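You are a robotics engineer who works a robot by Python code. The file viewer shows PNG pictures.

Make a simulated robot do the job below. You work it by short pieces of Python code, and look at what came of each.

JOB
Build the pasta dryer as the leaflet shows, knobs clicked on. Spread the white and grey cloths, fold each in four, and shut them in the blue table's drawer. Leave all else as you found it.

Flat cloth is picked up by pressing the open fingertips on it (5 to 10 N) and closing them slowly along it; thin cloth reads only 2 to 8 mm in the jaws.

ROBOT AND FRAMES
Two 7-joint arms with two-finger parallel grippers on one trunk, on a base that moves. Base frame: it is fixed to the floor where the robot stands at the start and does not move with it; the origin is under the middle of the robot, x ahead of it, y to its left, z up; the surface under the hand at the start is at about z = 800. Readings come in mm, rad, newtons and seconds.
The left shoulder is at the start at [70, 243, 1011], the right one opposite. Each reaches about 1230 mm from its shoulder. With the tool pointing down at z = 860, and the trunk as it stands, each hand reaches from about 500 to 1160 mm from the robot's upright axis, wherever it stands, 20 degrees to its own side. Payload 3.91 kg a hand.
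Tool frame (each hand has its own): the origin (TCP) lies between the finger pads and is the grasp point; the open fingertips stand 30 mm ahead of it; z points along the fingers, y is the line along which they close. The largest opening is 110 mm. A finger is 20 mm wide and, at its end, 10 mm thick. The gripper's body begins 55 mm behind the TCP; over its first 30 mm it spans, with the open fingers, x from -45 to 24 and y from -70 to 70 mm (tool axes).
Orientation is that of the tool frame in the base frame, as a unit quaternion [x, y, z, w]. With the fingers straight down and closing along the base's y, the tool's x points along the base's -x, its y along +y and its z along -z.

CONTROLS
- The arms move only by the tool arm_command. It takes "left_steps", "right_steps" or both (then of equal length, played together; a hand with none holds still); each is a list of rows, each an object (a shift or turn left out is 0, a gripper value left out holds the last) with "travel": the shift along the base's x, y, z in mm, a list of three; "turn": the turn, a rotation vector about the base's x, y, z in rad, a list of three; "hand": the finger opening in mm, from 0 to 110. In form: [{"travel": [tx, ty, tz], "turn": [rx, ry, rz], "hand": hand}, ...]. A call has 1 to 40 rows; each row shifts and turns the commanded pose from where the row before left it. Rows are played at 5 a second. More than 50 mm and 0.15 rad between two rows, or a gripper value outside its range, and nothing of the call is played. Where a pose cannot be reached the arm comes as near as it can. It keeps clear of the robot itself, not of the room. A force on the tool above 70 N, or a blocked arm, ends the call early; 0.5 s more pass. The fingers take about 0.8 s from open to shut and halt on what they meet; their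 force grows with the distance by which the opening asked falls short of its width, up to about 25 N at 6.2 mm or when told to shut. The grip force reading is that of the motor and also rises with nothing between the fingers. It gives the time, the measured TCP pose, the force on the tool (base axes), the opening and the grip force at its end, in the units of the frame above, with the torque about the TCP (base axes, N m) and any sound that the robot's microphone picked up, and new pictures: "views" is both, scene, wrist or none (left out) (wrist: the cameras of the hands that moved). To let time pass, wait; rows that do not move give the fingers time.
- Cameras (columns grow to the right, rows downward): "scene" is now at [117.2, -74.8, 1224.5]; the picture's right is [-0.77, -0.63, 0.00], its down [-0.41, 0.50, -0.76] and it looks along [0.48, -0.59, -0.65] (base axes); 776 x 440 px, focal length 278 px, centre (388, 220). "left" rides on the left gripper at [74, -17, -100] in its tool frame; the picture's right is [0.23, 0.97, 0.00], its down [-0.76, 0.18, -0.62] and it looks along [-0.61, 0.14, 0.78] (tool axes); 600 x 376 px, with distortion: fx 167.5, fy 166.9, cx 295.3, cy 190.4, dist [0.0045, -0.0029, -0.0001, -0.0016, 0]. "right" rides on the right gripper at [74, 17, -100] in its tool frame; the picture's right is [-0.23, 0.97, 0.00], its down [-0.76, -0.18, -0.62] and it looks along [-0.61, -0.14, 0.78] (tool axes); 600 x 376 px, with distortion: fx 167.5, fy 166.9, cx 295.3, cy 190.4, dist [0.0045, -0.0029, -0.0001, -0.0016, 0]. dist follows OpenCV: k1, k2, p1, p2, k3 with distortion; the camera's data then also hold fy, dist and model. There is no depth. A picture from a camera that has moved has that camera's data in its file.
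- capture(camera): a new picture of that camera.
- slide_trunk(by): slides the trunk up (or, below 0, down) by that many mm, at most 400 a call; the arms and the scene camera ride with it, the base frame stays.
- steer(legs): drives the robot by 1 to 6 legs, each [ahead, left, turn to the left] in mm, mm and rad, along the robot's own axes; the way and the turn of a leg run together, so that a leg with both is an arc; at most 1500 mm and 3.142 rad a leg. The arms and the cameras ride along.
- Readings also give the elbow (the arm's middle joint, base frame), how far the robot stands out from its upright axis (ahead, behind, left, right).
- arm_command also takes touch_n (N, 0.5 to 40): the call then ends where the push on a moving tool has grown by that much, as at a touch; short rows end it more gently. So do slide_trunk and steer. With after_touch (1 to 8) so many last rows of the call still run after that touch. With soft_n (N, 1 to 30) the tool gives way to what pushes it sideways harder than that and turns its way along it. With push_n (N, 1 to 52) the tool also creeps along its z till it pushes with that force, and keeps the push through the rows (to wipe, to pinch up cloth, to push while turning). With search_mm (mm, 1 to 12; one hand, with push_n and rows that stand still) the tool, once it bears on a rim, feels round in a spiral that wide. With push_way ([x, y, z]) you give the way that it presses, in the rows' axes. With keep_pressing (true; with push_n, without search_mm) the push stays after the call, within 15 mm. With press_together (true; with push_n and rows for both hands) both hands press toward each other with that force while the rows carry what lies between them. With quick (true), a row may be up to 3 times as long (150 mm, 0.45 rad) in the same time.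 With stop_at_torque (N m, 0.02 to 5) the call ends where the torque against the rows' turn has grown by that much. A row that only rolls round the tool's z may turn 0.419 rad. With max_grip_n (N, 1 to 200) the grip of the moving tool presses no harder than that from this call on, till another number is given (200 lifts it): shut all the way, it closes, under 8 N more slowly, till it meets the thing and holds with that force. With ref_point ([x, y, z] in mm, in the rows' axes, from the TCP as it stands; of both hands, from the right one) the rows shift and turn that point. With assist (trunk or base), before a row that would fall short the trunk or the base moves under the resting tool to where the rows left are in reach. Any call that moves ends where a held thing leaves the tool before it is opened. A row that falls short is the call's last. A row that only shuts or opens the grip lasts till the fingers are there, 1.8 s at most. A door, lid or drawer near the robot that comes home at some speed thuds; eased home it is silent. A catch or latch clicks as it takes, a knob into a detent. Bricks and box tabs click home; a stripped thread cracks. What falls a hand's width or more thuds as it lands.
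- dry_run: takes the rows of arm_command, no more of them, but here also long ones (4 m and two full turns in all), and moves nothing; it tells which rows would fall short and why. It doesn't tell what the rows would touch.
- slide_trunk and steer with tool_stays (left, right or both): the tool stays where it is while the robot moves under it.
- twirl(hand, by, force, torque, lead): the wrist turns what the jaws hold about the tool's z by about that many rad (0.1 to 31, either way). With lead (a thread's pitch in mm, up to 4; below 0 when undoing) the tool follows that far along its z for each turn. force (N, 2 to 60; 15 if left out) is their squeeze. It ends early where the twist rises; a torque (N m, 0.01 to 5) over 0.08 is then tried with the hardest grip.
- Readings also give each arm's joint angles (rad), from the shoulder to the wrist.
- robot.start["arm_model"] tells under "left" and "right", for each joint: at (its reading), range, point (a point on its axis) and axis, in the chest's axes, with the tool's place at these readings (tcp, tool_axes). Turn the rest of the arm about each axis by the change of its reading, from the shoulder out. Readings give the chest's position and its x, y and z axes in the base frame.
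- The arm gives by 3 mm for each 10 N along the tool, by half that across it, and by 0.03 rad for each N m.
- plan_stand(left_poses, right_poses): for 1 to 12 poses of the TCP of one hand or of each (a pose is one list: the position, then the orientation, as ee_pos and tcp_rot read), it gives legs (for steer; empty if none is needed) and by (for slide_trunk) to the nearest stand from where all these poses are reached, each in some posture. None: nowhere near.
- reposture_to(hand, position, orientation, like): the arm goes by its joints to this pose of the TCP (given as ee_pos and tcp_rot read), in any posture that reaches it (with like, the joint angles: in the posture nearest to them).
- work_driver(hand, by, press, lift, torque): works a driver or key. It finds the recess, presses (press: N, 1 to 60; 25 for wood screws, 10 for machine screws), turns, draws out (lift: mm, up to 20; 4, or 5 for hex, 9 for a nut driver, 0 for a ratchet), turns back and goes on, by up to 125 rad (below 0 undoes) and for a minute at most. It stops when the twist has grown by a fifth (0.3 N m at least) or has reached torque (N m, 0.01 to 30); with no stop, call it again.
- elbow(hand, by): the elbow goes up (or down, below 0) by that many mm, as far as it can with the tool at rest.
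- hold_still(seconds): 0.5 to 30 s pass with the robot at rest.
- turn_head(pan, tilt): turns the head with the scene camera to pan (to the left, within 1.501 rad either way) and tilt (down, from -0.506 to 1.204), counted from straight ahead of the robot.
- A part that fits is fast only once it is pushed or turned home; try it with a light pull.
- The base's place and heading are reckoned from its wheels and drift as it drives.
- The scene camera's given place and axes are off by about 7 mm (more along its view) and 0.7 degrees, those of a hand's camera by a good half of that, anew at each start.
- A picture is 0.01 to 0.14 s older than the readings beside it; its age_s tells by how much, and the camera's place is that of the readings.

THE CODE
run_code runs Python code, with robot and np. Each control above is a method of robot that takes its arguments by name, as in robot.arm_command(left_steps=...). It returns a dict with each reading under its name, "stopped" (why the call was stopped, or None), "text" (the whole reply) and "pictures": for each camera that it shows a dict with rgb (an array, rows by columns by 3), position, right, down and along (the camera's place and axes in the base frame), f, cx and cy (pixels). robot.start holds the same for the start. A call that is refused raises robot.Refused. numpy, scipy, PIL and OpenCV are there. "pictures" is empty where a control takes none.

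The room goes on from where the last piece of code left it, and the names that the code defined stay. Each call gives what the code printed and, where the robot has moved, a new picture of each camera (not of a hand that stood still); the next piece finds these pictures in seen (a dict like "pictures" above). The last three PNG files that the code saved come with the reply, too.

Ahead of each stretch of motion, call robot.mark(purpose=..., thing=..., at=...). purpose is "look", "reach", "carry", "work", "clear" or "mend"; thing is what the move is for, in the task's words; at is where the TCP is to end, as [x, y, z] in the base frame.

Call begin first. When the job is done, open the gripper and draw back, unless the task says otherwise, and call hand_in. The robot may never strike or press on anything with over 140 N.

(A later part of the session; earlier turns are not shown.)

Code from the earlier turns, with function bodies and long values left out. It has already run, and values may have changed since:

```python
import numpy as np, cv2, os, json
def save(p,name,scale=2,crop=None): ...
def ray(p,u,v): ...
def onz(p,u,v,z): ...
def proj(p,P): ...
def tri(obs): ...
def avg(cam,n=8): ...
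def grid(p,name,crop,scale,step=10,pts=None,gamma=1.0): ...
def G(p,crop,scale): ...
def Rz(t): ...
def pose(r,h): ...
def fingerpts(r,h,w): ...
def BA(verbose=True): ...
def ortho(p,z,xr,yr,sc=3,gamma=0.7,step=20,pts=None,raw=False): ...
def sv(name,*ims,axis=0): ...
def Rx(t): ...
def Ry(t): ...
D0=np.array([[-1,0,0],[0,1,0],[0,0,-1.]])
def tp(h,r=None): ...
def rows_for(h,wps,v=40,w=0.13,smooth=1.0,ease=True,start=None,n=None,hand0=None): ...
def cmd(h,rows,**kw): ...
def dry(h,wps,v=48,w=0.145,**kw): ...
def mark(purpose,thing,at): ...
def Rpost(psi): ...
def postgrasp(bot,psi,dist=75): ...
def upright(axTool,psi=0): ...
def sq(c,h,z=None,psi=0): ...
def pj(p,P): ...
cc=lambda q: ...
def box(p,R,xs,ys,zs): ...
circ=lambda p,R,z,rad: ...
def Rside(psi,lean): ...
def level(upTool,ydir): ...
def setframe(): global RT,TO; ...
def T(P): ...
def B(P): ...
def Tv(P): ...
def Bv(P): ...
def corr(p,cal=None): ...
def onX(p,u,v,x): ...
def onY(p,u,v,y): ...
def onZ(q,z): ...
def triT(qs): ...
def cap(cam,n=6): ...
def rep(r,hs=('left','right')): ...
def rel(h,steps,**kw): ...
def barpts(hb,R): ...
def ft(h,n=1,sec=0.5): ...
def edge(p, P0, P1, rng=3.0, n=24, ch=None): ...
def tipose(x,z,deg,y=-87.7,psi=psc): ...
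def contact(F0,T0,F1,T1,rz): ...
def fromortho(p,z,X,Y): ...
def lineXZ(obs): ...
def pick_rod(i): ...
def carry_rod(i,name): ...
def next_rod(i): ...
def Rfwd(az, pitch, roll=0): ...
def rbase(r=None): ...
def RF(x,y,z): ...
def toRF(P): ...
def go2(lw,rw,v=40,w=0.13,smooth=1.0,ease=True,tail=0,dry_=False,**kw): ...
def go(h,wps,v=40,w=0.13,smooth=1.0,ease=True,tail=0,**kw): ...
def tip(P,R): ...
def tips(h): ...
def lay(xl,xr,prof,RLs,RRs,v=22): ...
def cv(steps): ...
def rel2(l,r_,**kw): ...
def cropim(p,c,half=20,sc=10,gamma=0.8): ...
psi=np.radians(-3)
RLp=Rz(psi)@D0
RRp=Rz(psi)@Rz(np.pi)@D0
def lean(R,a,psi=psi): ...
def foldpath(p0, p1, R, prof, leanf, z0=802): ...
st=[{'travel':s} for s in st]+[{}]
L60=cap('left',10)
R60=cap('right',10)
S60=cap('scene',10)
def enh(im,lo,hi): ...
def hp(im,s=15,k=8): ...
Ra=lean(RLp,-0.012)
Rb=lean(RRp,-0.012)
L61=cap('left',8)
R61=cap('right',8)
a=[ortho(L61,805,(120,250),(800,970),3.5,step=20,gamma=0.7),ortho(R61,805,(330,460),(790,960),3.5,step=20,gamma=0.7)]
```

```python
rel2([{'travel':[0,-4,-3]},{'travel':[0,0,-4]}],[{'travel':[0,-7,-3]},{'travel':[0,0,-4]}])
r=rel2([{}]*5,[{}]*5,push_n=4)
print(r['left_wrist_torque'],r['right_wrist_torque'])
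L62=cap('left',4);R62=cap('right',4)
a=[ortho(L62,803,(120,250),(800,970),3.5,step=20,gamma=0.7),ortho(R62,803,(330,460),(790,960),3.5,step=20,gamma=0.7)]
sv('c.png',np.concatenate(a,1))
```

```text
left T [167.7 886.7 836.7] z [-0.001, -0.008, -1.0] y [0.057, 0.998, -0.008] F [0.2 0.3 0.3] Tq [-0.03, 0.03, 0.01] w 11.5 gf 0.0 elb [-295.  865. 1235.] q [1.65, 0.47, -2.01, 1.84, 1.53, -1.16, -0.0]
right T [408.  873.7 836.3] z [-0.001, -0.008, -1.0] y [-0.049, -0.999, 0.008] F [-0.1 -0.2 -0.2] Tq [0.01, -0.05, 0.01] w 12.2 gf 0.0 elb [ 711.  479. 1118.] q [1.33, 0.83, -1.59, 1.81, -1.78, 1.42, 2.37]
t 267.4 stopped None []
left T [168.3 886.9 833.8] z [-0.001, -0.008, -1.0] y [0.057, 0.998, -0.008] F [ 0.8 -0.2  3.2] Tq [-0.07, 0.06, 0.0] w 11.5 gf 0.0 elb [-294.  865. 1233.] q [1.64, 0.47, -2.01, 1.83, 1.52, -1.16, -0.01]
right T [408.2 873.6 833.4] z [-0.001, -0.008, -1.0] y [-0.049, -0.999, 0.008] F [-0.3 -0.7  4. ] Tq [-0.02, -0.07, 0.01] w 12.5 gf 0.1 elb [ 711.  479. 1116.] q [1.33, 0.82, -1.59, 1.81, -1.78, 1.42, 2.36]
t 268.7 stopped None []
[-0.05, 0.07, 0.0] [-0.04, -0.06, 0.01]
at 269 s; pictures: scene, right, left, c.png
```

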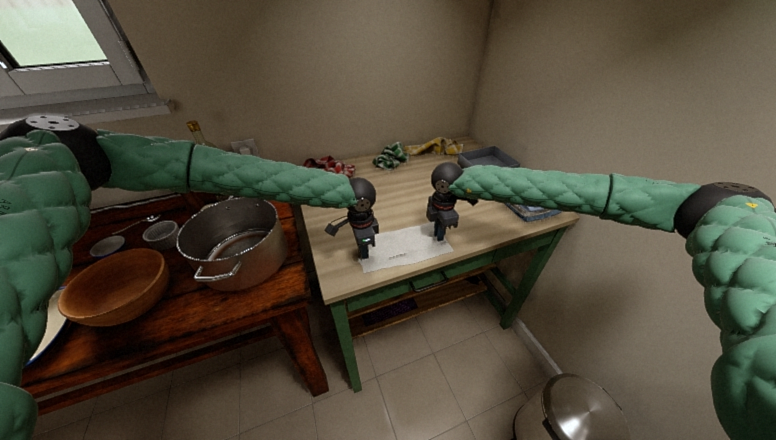

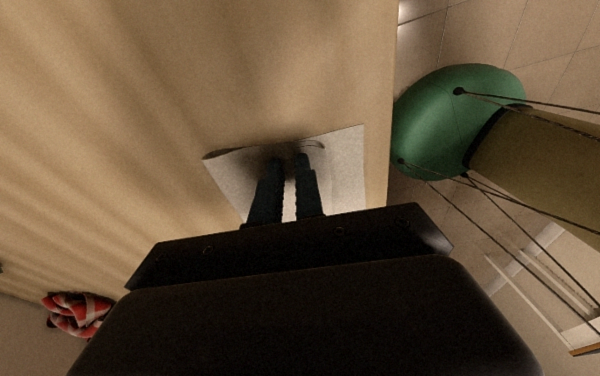

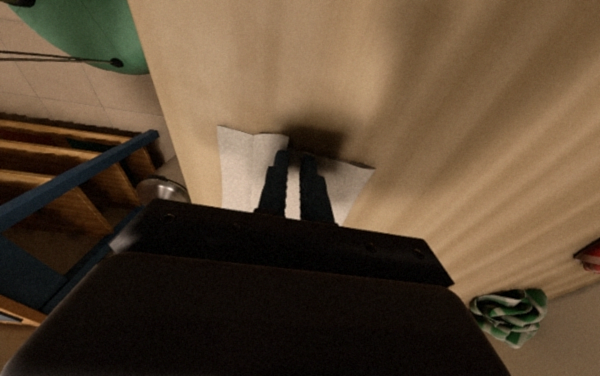

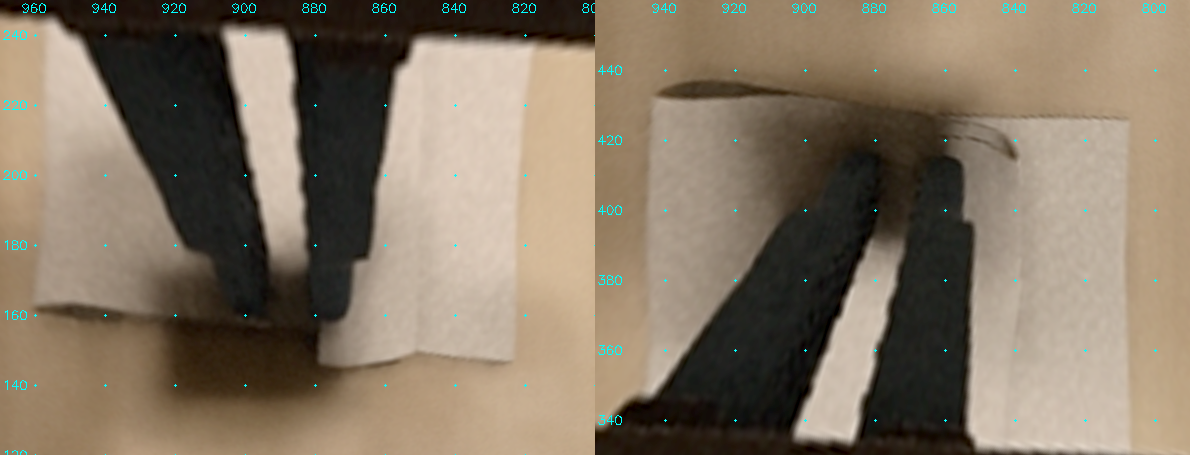

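```python
ax=Rz(psi)@np.array([1.,0,0]);ay=Rz(psi)@np.array([0,1.,0])
def stroke(ws,w0,t0):
    st=[];wp=w0;tp_=t0
    for w in ws:
        t=-0.8/(w+10)
        st.append({'hand':w,'travel':-ay*(w-wp)/2+np.array([0,0,0]),'turn':ax*(t-tp_)});wp=w;tp_=t
    return st,tp_
st0=[{'turn':ax*(-0.036+0.010)}]
st,t1=stroke((18,24,30,36,42,48),12,-0.036)
rp=[0,0,-30.]
r=rel2(st0+st+[{}],st0+st+[{}],push_n=4)
L63=cap('left',4);R63=cap('right',4)
a=[ortho(L63,803,(120,250),(790,960),3.5,step=20,gamma=0.7),ortho(R63,803,(330,460),(780,950),3.5,step=20,gamma=0.7)]
sv('c.png',np.concatenate(a,1),np.concatenate([hp(x,20,5) for x in a],1))
```

```text
left T [167.5 869.2 833.7] z [-0.003, -0.016, -1.0] y [0.055, 0.998, -0.016] F [0.9 1.4 3.7] Tq [-0.02, 0.01, 0.01] w 47.8 gf 0.0 elb [-295.  865. 1231.] q [1.64, 0.47, -2.01, 1.87, 1.52, -1.16, 0.03]
right T [407.4 855.7 833.4] z [0.001, -0.01, -1.0] y [-0.049, -0.999, 0.01] F [-0.3  1.3  4.8] Tq [-0.03, -0.08, 0.01] w 47.2 gf 0.2 elb [ 718.  467. 1116.] q [1.32, 0.85, -1.59, 1.85, -1.79, 1.42, 2.38]
t 270.8 stopped None []
at 271 s; pictures: scene, right, left, c.png
```

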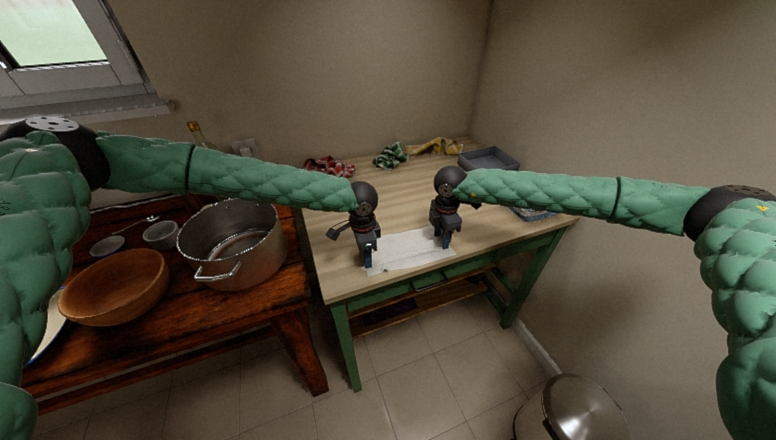

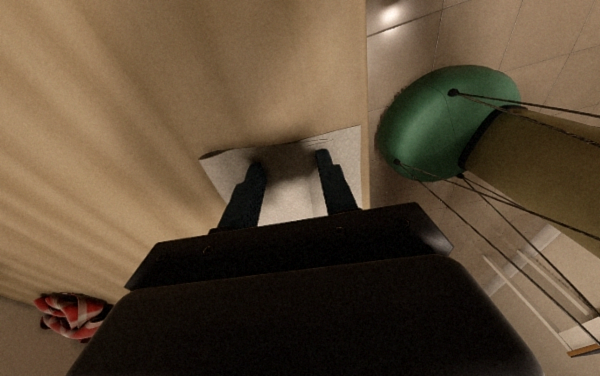

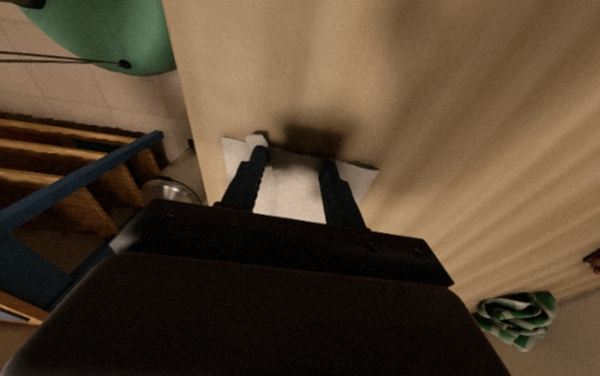

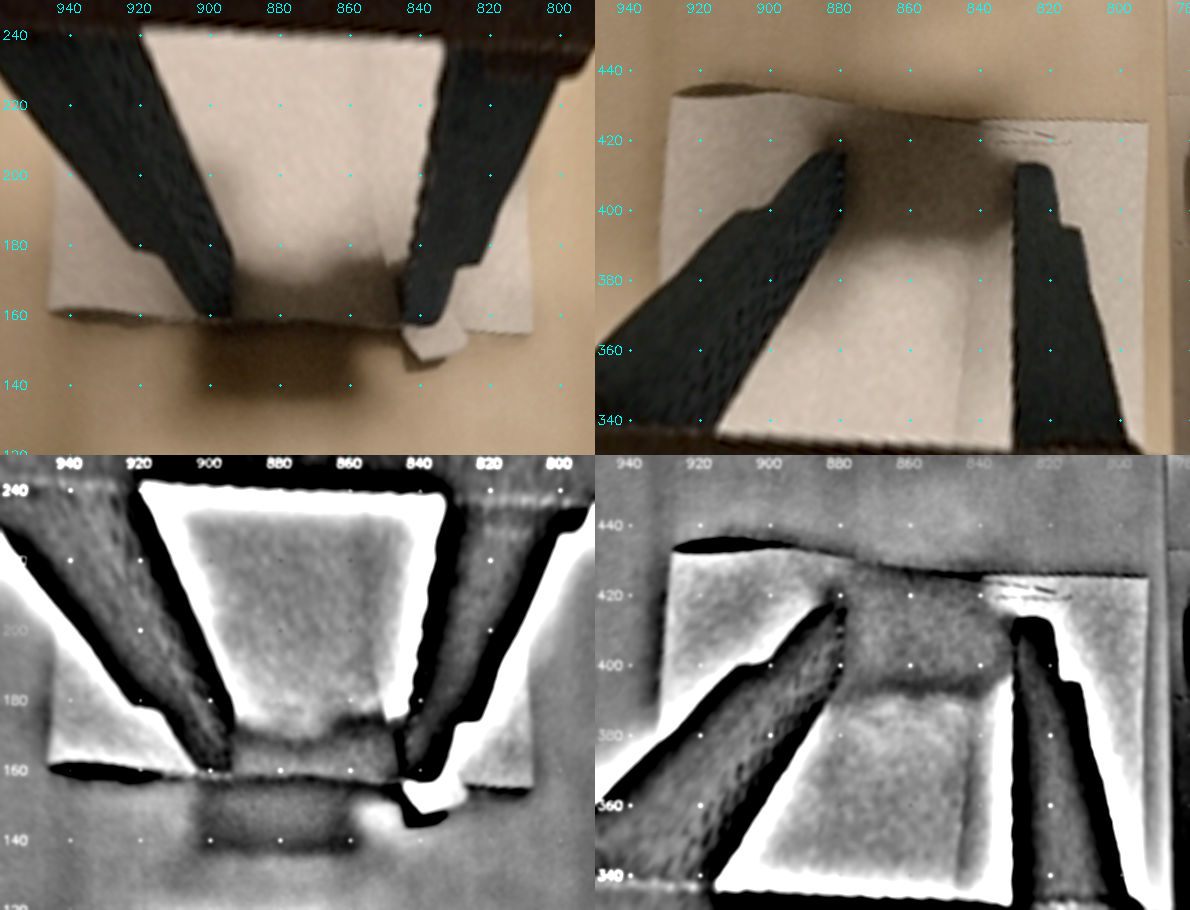

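```python
def stroke2(ws,w0,t0,dh):
    st=[{'turn':ax*(-dh/(w0+10)-t0)}];wp=w0;tp_=-dh/(w0+10)
    for w in ws:
        t=-dh/(w+10)
        st.append({'hand':w,'travel':-ay*(w-wp)/2,'turn':ax*(t-tp_)});wp=w;tp_=t
    return st
ws=(54,60,66,72)
r=rel2(stroke2(ws,48,-0.016,1.6)+[{}],stroke2(ws,48,-0.010,1.6)+[{}],push_n=4)
L64=cap('left',4);R64=cap('right',4)
a=[ortho(L64,803,(120,250),(770,940),3.5,step=20,gamma=0.7),ortho(R64,803,(330,460),(760,930),3.5,step=20,gamma=0.7)]
sv('c.png',np.concatenate(a,1),np.concatenate([hp(x,20,5) for x in a],1))
```

```text
left T [166.5 857.2 833.4] z [-0.005, -0.013, -1.0] y [0.053, 0.999, -0.013] F [0.1 1.2 3.1] Tq [0.11, 0.02, -0.01] w 72.0 gf 0.6 elb [-295.  865. 1231.] q [1.64, 0.47, -2.01, 1.89, 1.5, -1.16, 0.06]
right T [406.2 843.3 833.4] z [-0.0, -0.018, -1.0] y [-0.049, -0.999, 0.018] F [-0.2  1.   3.7] Tq [0.18, -0.1, 0.01] w 72.5 gf 0.5 elb [ 722.  461. 1116.] q [1.32, 0.86, -1.59, 1.88, -1.79, 1.43, 2.4]
t 272.2 stopped None []
at 272 s; pictures: scene, right, left, c.png
```

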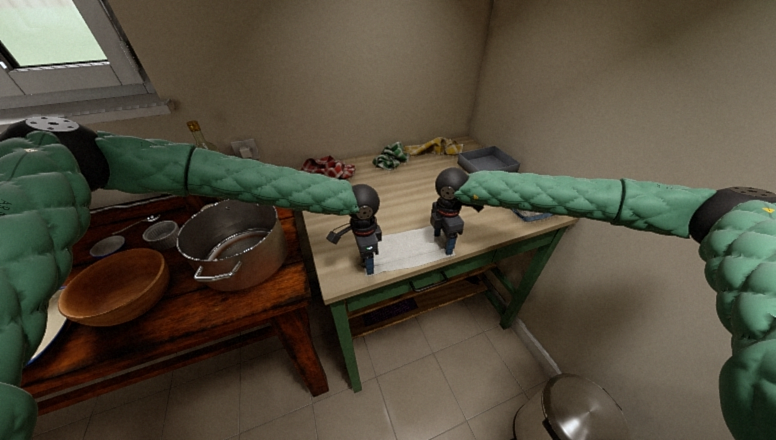

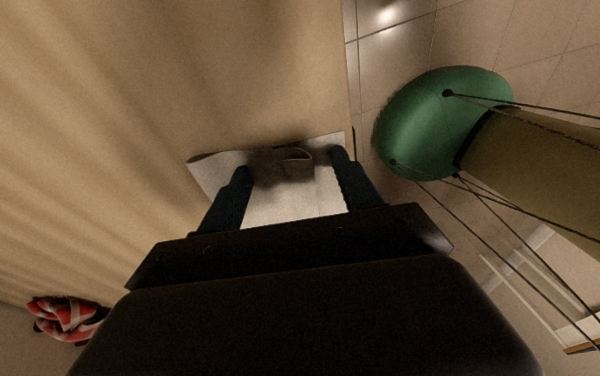

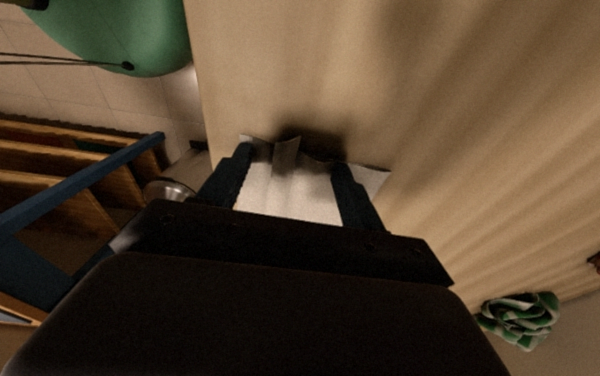

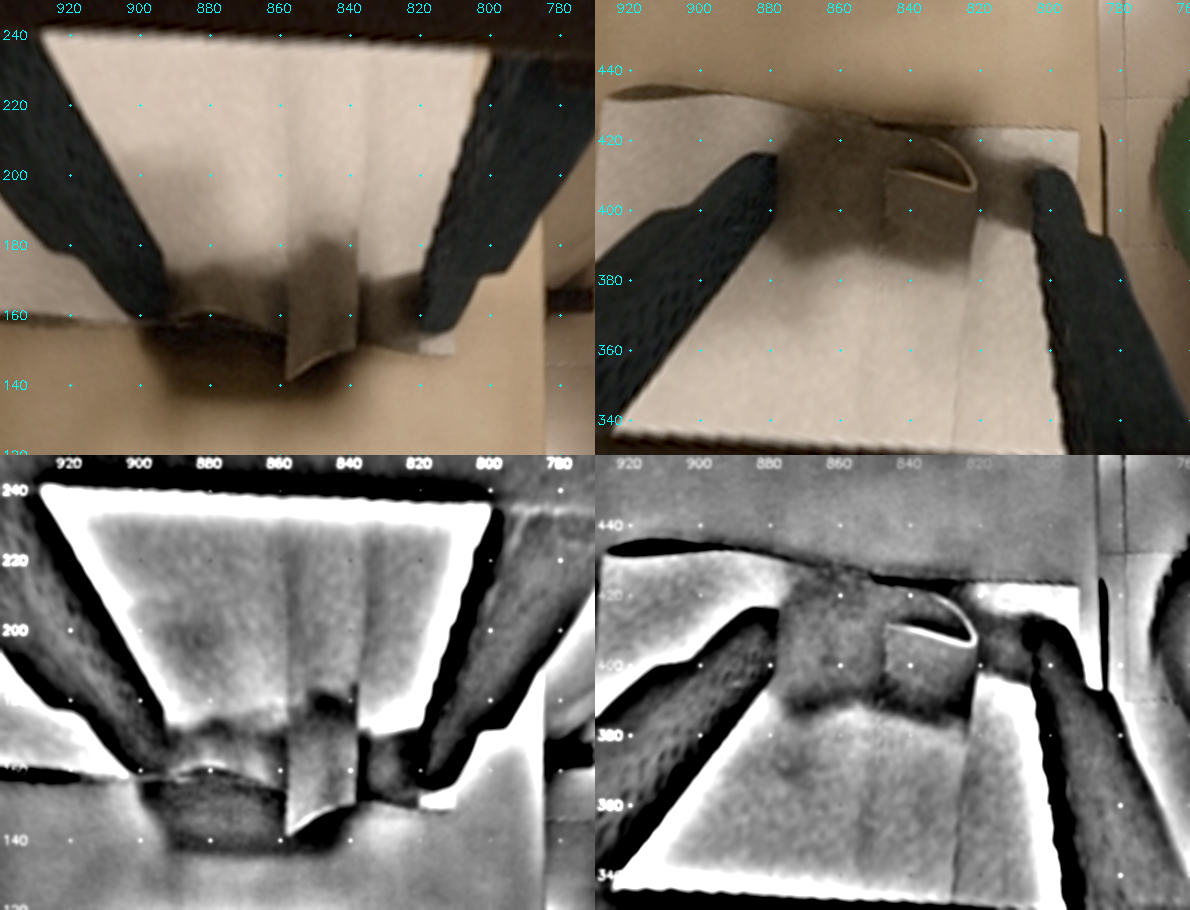

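```python
mark('mend','white cloth hem',[406,762,837])
pts=[(879.5,-1.6),(872,2.2),(860,2.2),(849,2.2),(843,3),(839,5),(835,8),(830,10.5),(823,11),(815,9.5),(807,6.5),(799,3.5)]
st=[]
for i,(a,b) in enumerate(zip(pts[:-1],pts[1:])):
    st.append({'travel':ay*(b[0]-a[0])+np.array([1.5 if i<3 else 0,0,b[1]-a[1]])})
r=rel('right',st+[{}])
L65=cap('left',4);R65=cap('right',4);S65=cap('scene',4)
a=[ortho(L65,803,(120,300),(770,940),3,step=20,gamma=0.7),ortho(R65,803,(280,460),(760,930),3,step=20,gamma=0.7)]
sv('c.png',np.concatenate(a,1),np.concatenate([hp(x,20,5) for x in a],1))
grid(S65,'s.png',(350,200,480,290),8,10)
```

```text
right T [406.3 762.9 837.3] z [-0.004, -0.024, -1.0] y [-0.049, -0.999, 0.025] F [-0.3 -0.3  0.2] Tq [0.04, -0.06, 0.01] w 72.5 gf 0.0 elb [ 747.  406. 1118.] q [1.29, 0.97, -1.59, 2.06, -1.82, 1.44, 2.47]
t 274.9 stopped None []
at 275 s; pictures: scene, right, c.png, s.png
```

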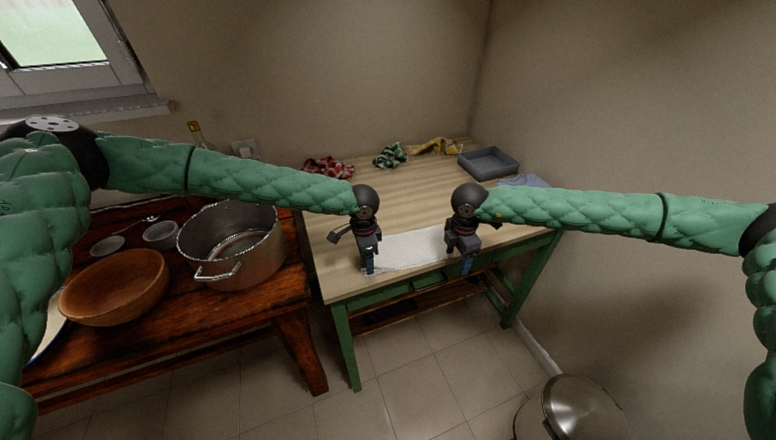

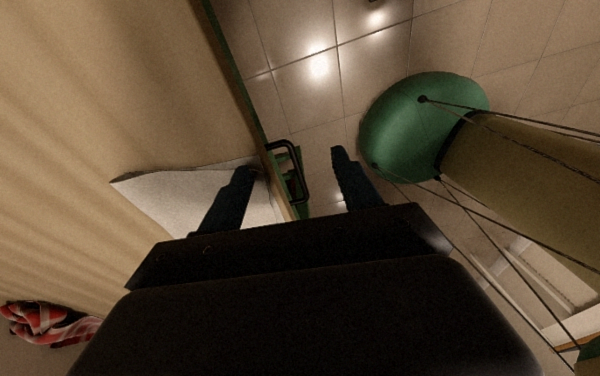

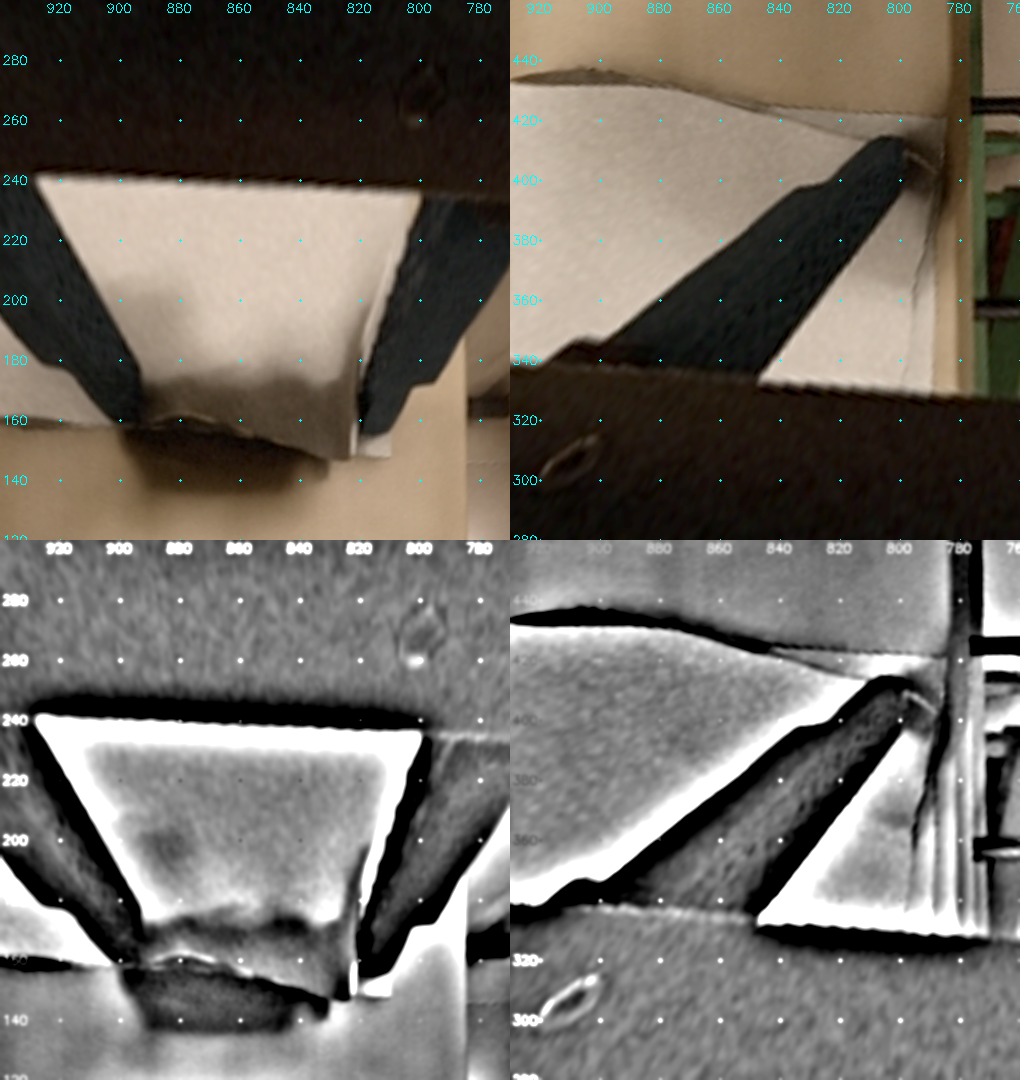

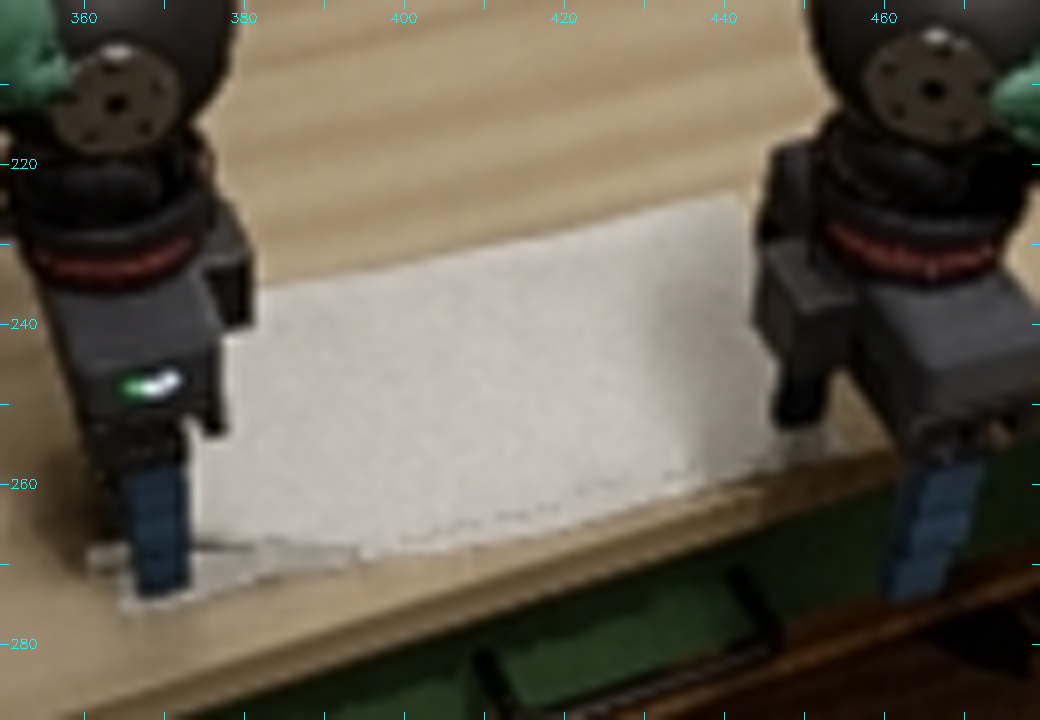

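```python
mark('clear','white cloth hem',[560,700,960])
rel2([{'travel':[0,-3,4],'hand':86},{'travel':[0,-5,3],'hand':96},{'travel':[0,-2,12]}],[{'travel':[0,-2,3]},{'travel':[0,-3,6]},{'travel':[0,0,14]}])
RLc=Rz(np.radians(86.5))@D0
mark('reach','white cloth middle',[288,872,915])
go2([(tip([200,855,865],RLp),Rz(0.35)@RLp,70),(tip([287,868,885],RLc),RLc,44)],[(np.array([440,745,910.]),RRp),(np.array([560,700,980.]),Rz(0.5)@RRp)],v=35,w=0.14,tail=1)
L66=cap('left',6);S66=cap('scene',6)
a=[ortho(L66,803,(110,460),(760,980),2.5,step=20,gamma=0.8),ortho(S66,803,(110,460),(760,980),2.5,step=20,gamma=0.8)]
sv('c.png',np.concatenate(a,1))
```

```text
left T [166.2 846.  850.3] z [0.001, -0.016, -1.0] y [0.053, 0.998, -0.016] F [0.3 0.4 0.2] Tq [-0.04, 0.04, 0.0] w 96.0 gf 0.0 elb [-300.  864. 1238.] q [1.66, 0.48, -2.0, 1.93, 1.52, -1.18, 0.08]
right T [406.8 757.9 860.2] z [-0.004, -0.024, -1.0] y [-0.049, -0.999, 0.025] F [-0.4 -0.5  0. ] Tq [0.06, -0.07, 0.01] w 72.5 gf 0.0 elb [ 752.  401. 1130.] q [1.33, 0.99, -1.59, 2.09, -1.79, 1.45, 2.48]
t 276.5 stopped None []
left T [286.5 868.8 915.2] z [-0.001, -0.002, -1.0] y [-0.998, 0.059, 0.001] F [0.3 0.3 0.5] Tq [-0.03, 0.03, 0.0] w 45.0 gf 0.0 elb [-194.  868. 1272.] q [1.71, 0.28, -1.93, 1.73, 1.65, -1.24, 1.61]
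right T [559.1 699.8 979.8] z [0.004, 0.001, -1.0] y [0.43, -0.903, 0.0] F [-0.3 -0.3 -0.2] Tq [0.02, -0.09, 0.0] w 72.5 gf 0.1 elb [ 793.  252. 1192.] q [1.46, 1.29, -1.51, 2.13, -1.64, 1.54, 1.7]
t 279.6 stopped None []
at 280 s; pictures: scene, right, left, c.png
```

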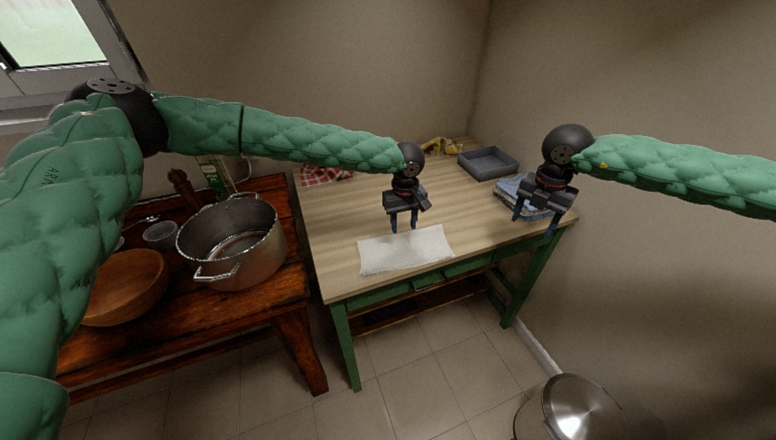

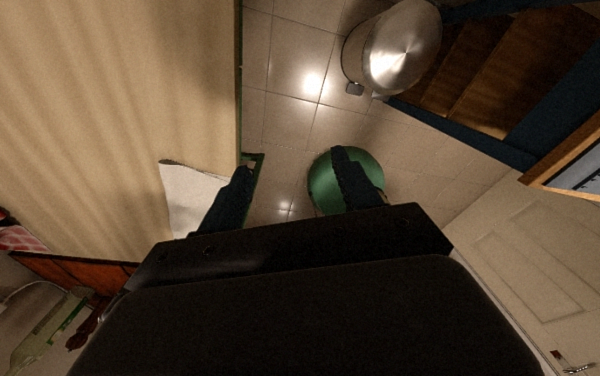

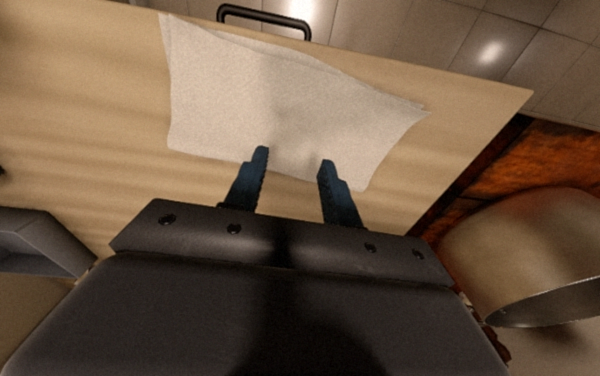

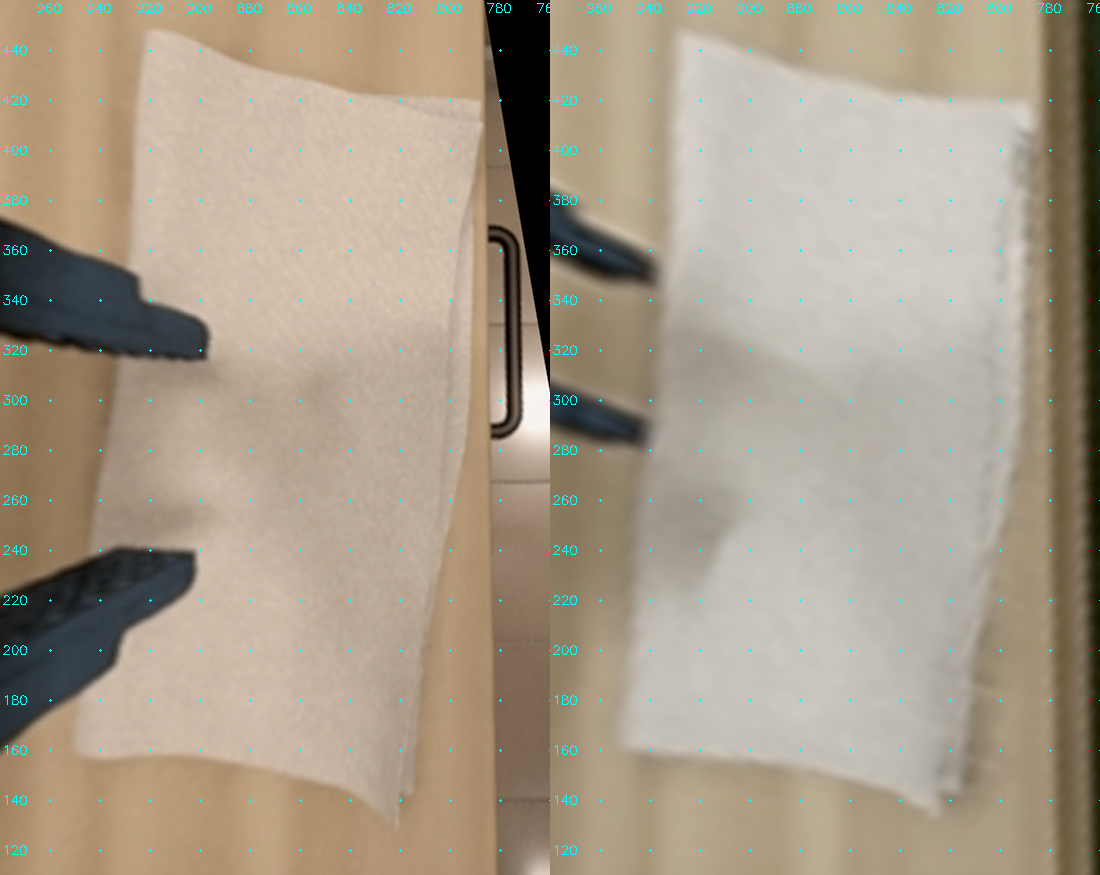

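```python
RLc=Rz(np.radians(83.5))@D0
mark('reach','white cloth middle',[290,865,833])
go('left',[(tip([290,865,808],RLc),RLc,44)],v=30)
rel('left',[{}]*4,push_n=8)
rel('left',[{'hand':w} for w in(39,34,29,24,19,14,9,0)]+[{},{}],push_n=8)
L67=cap('left',3);S67=cap('scene',3)
grid(L67,'a.png',(150,20,450,240),3.5,20,gamma=0.8);grid(S67,'s.png',(340,200,480,290),7,10)
```

```text
left T [290.5 864.8 838.3] z [0.0, 0.0, -1.0] y [-0.993, 0.117, 0.0] F [0.4 0.2 0.6] Tq [-0.01, 0.06, 0.0] w 45.0 gf 0.1 elb [-179.  869. 1226.] q [1.63, 0.26, -1.97, 1.69, 1.57, -1.17, 1.57]
t 280.9 stopped None []
left T [290.3 864.7 832.2] z [0.0, 0.0, -1.0] y [-0.993, 0.117, 0.0] F [-0.1 -0.6  8.8] Tq [-0.07, 0.07, 0.0] w 43.5 gf 0.0 elb [-178.  869. 1221.] q [1.62, 0.25, -1.98, 1.68, 1.57, -1.17, 1.56]
t 282.3 stopped None []
left T [290.6 864.6 832.2] z [-0.0, 0.003, -1.0] y [-0.994, 0.113, 0.0] F [1.1 0.9 8.2] Tq [-0.04, 0.03, -0.01] w 2.2 gf 19.8 elb [-178.  869. 1221.] q [1.62, 0.26, -1.97, 1.68, 1.56, -1.17, 1.57]
t 286.5 stopped None []
at 287 s; pictures: scene, left, a.png, s.png
```

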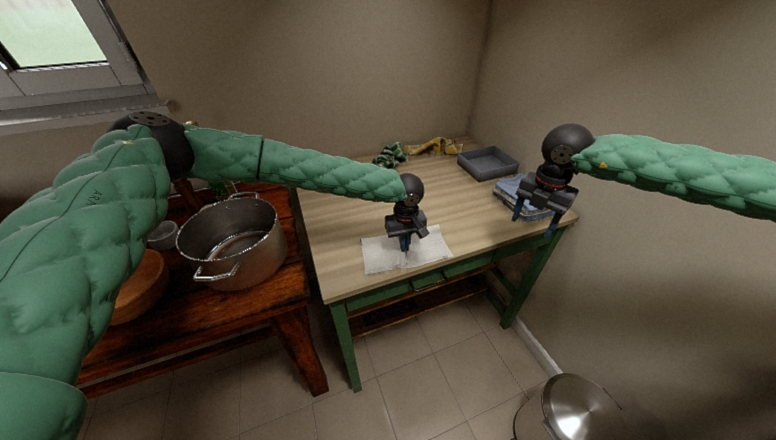

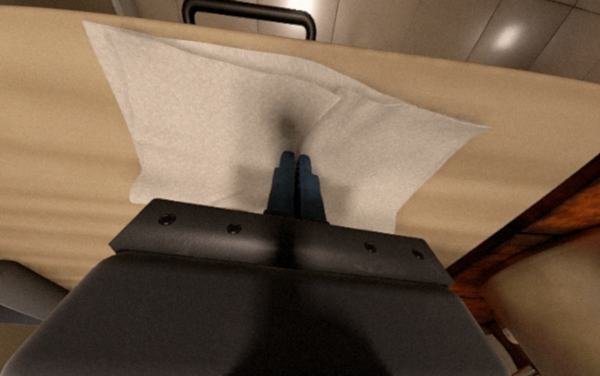

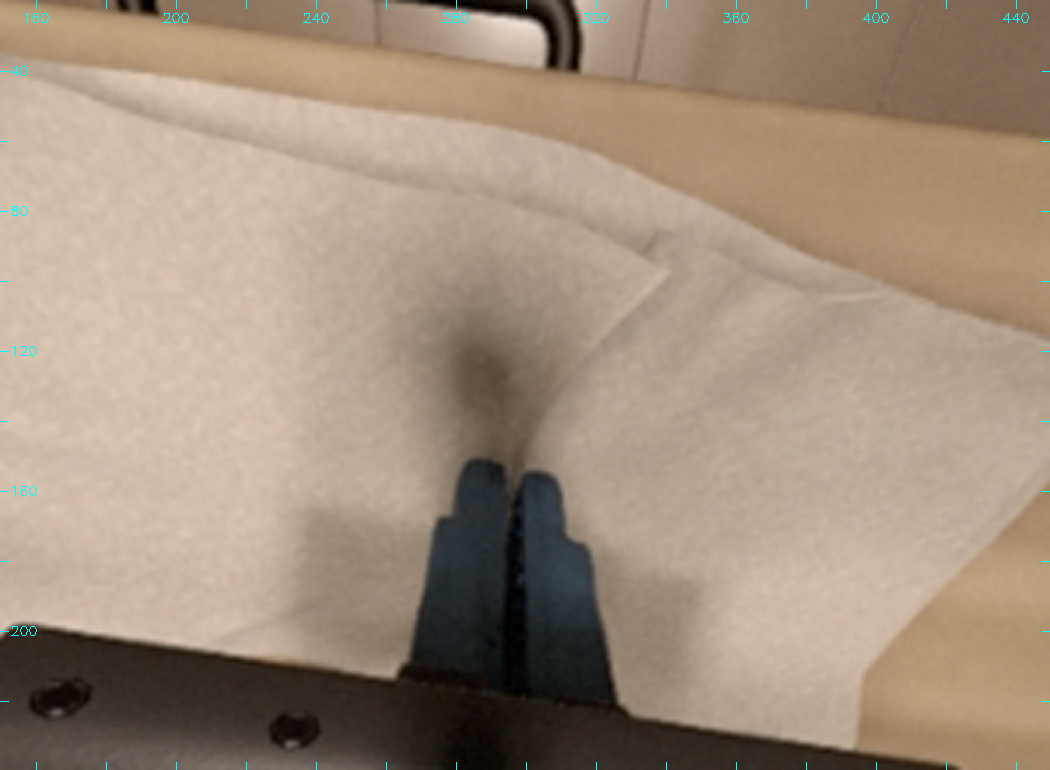

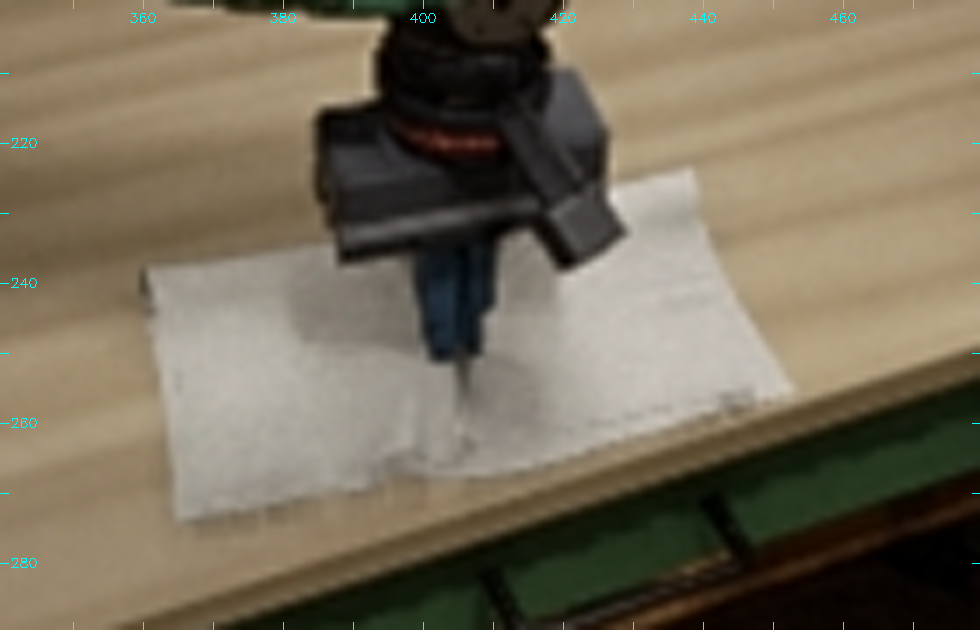

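```python
L67=cap('left',8);S67=cap('scene',8)
a=[ortho(p,803,(110,460),(760,980),2.0,step=20,gamma=0.9) for p in (L66,L67,S67)]
sv('c.png',np.concatenate(a,1))
sv('d.png',np.concatenate([hp(x,12,7) for x in a],1))
```

```text
at 287 s; pictures: c.png, d.png
```

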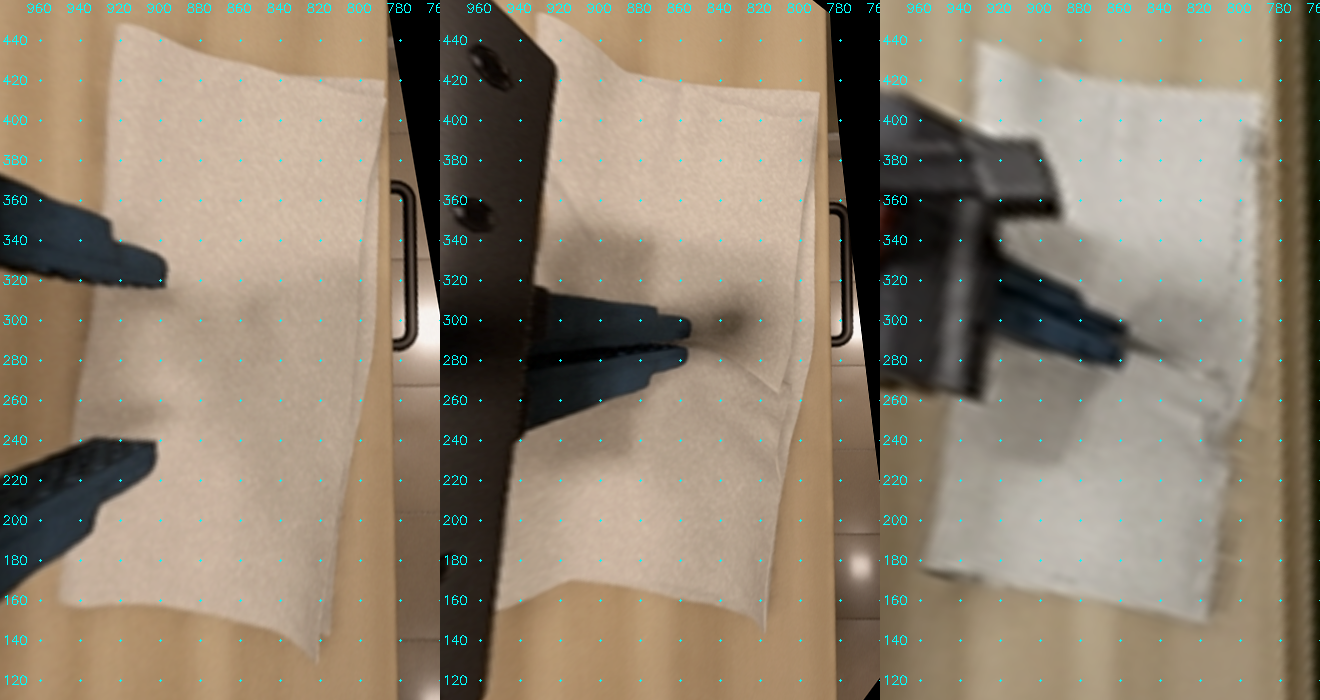

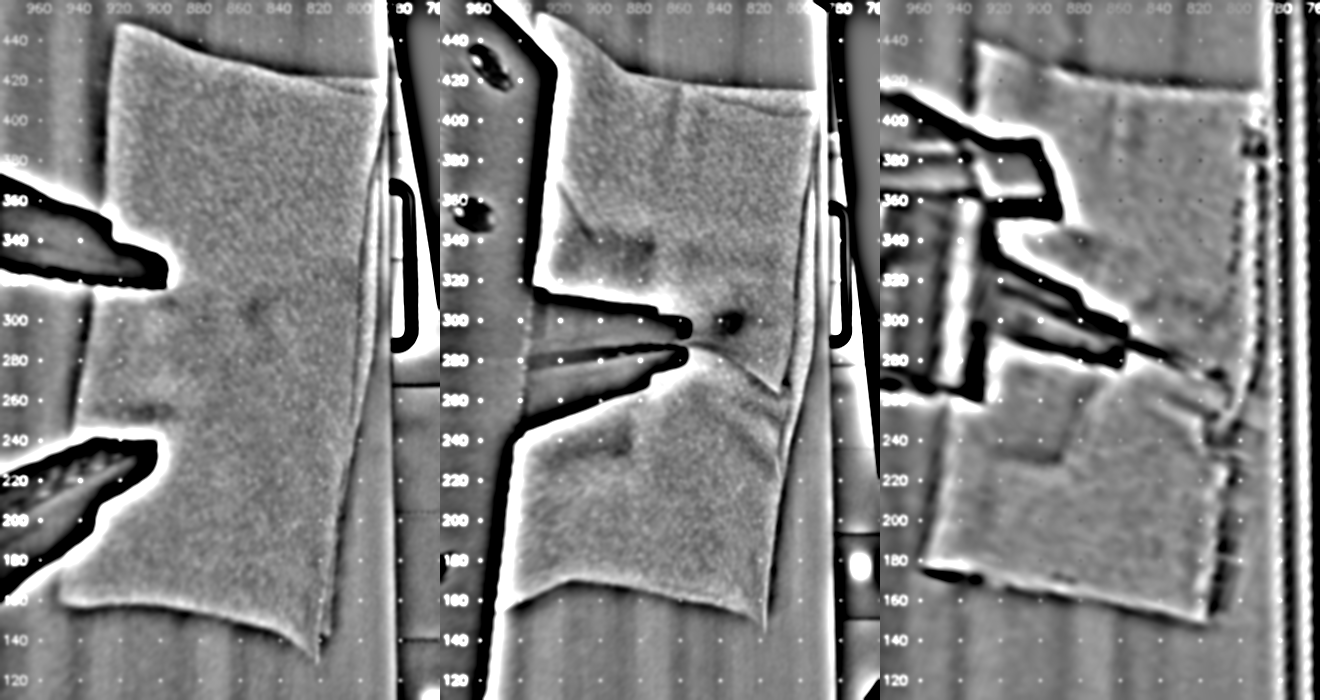

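```python
mark('work','white cloth second fold',[290,865,1000])
rel('left',[[0,0,8],[0,0,13],[0,0,15],[0,0,12],{}])
L68=cap('left',5);S68=cap('scene',5);R68=cap('right',5)
grid(L68,'a.png',(100,20,500,260),2.7,20,gamma=0.9);grid(S68,'s.png',(340,200,480,290),7,10);grid(R68,'b.png',(140,140,280,250),7,10)
```

```text
left T [289.6 864.7 877.3] z [-0.001, 0.001, -1.0] y [-0.993, 0.114, 0.002] F [0.4 0.2 0.3] Tq [-0.01, 0.06, 0.0] w 2.2 gf 19.3 elb [-186.  870. 1247.] q [1.66, 0.27, -1.94, 1.71, 1.6, -1.21, 1.57]
t 287.7 stopped None []
at 288 s; pictures: scene, left, a.png, s.png, b.png
```

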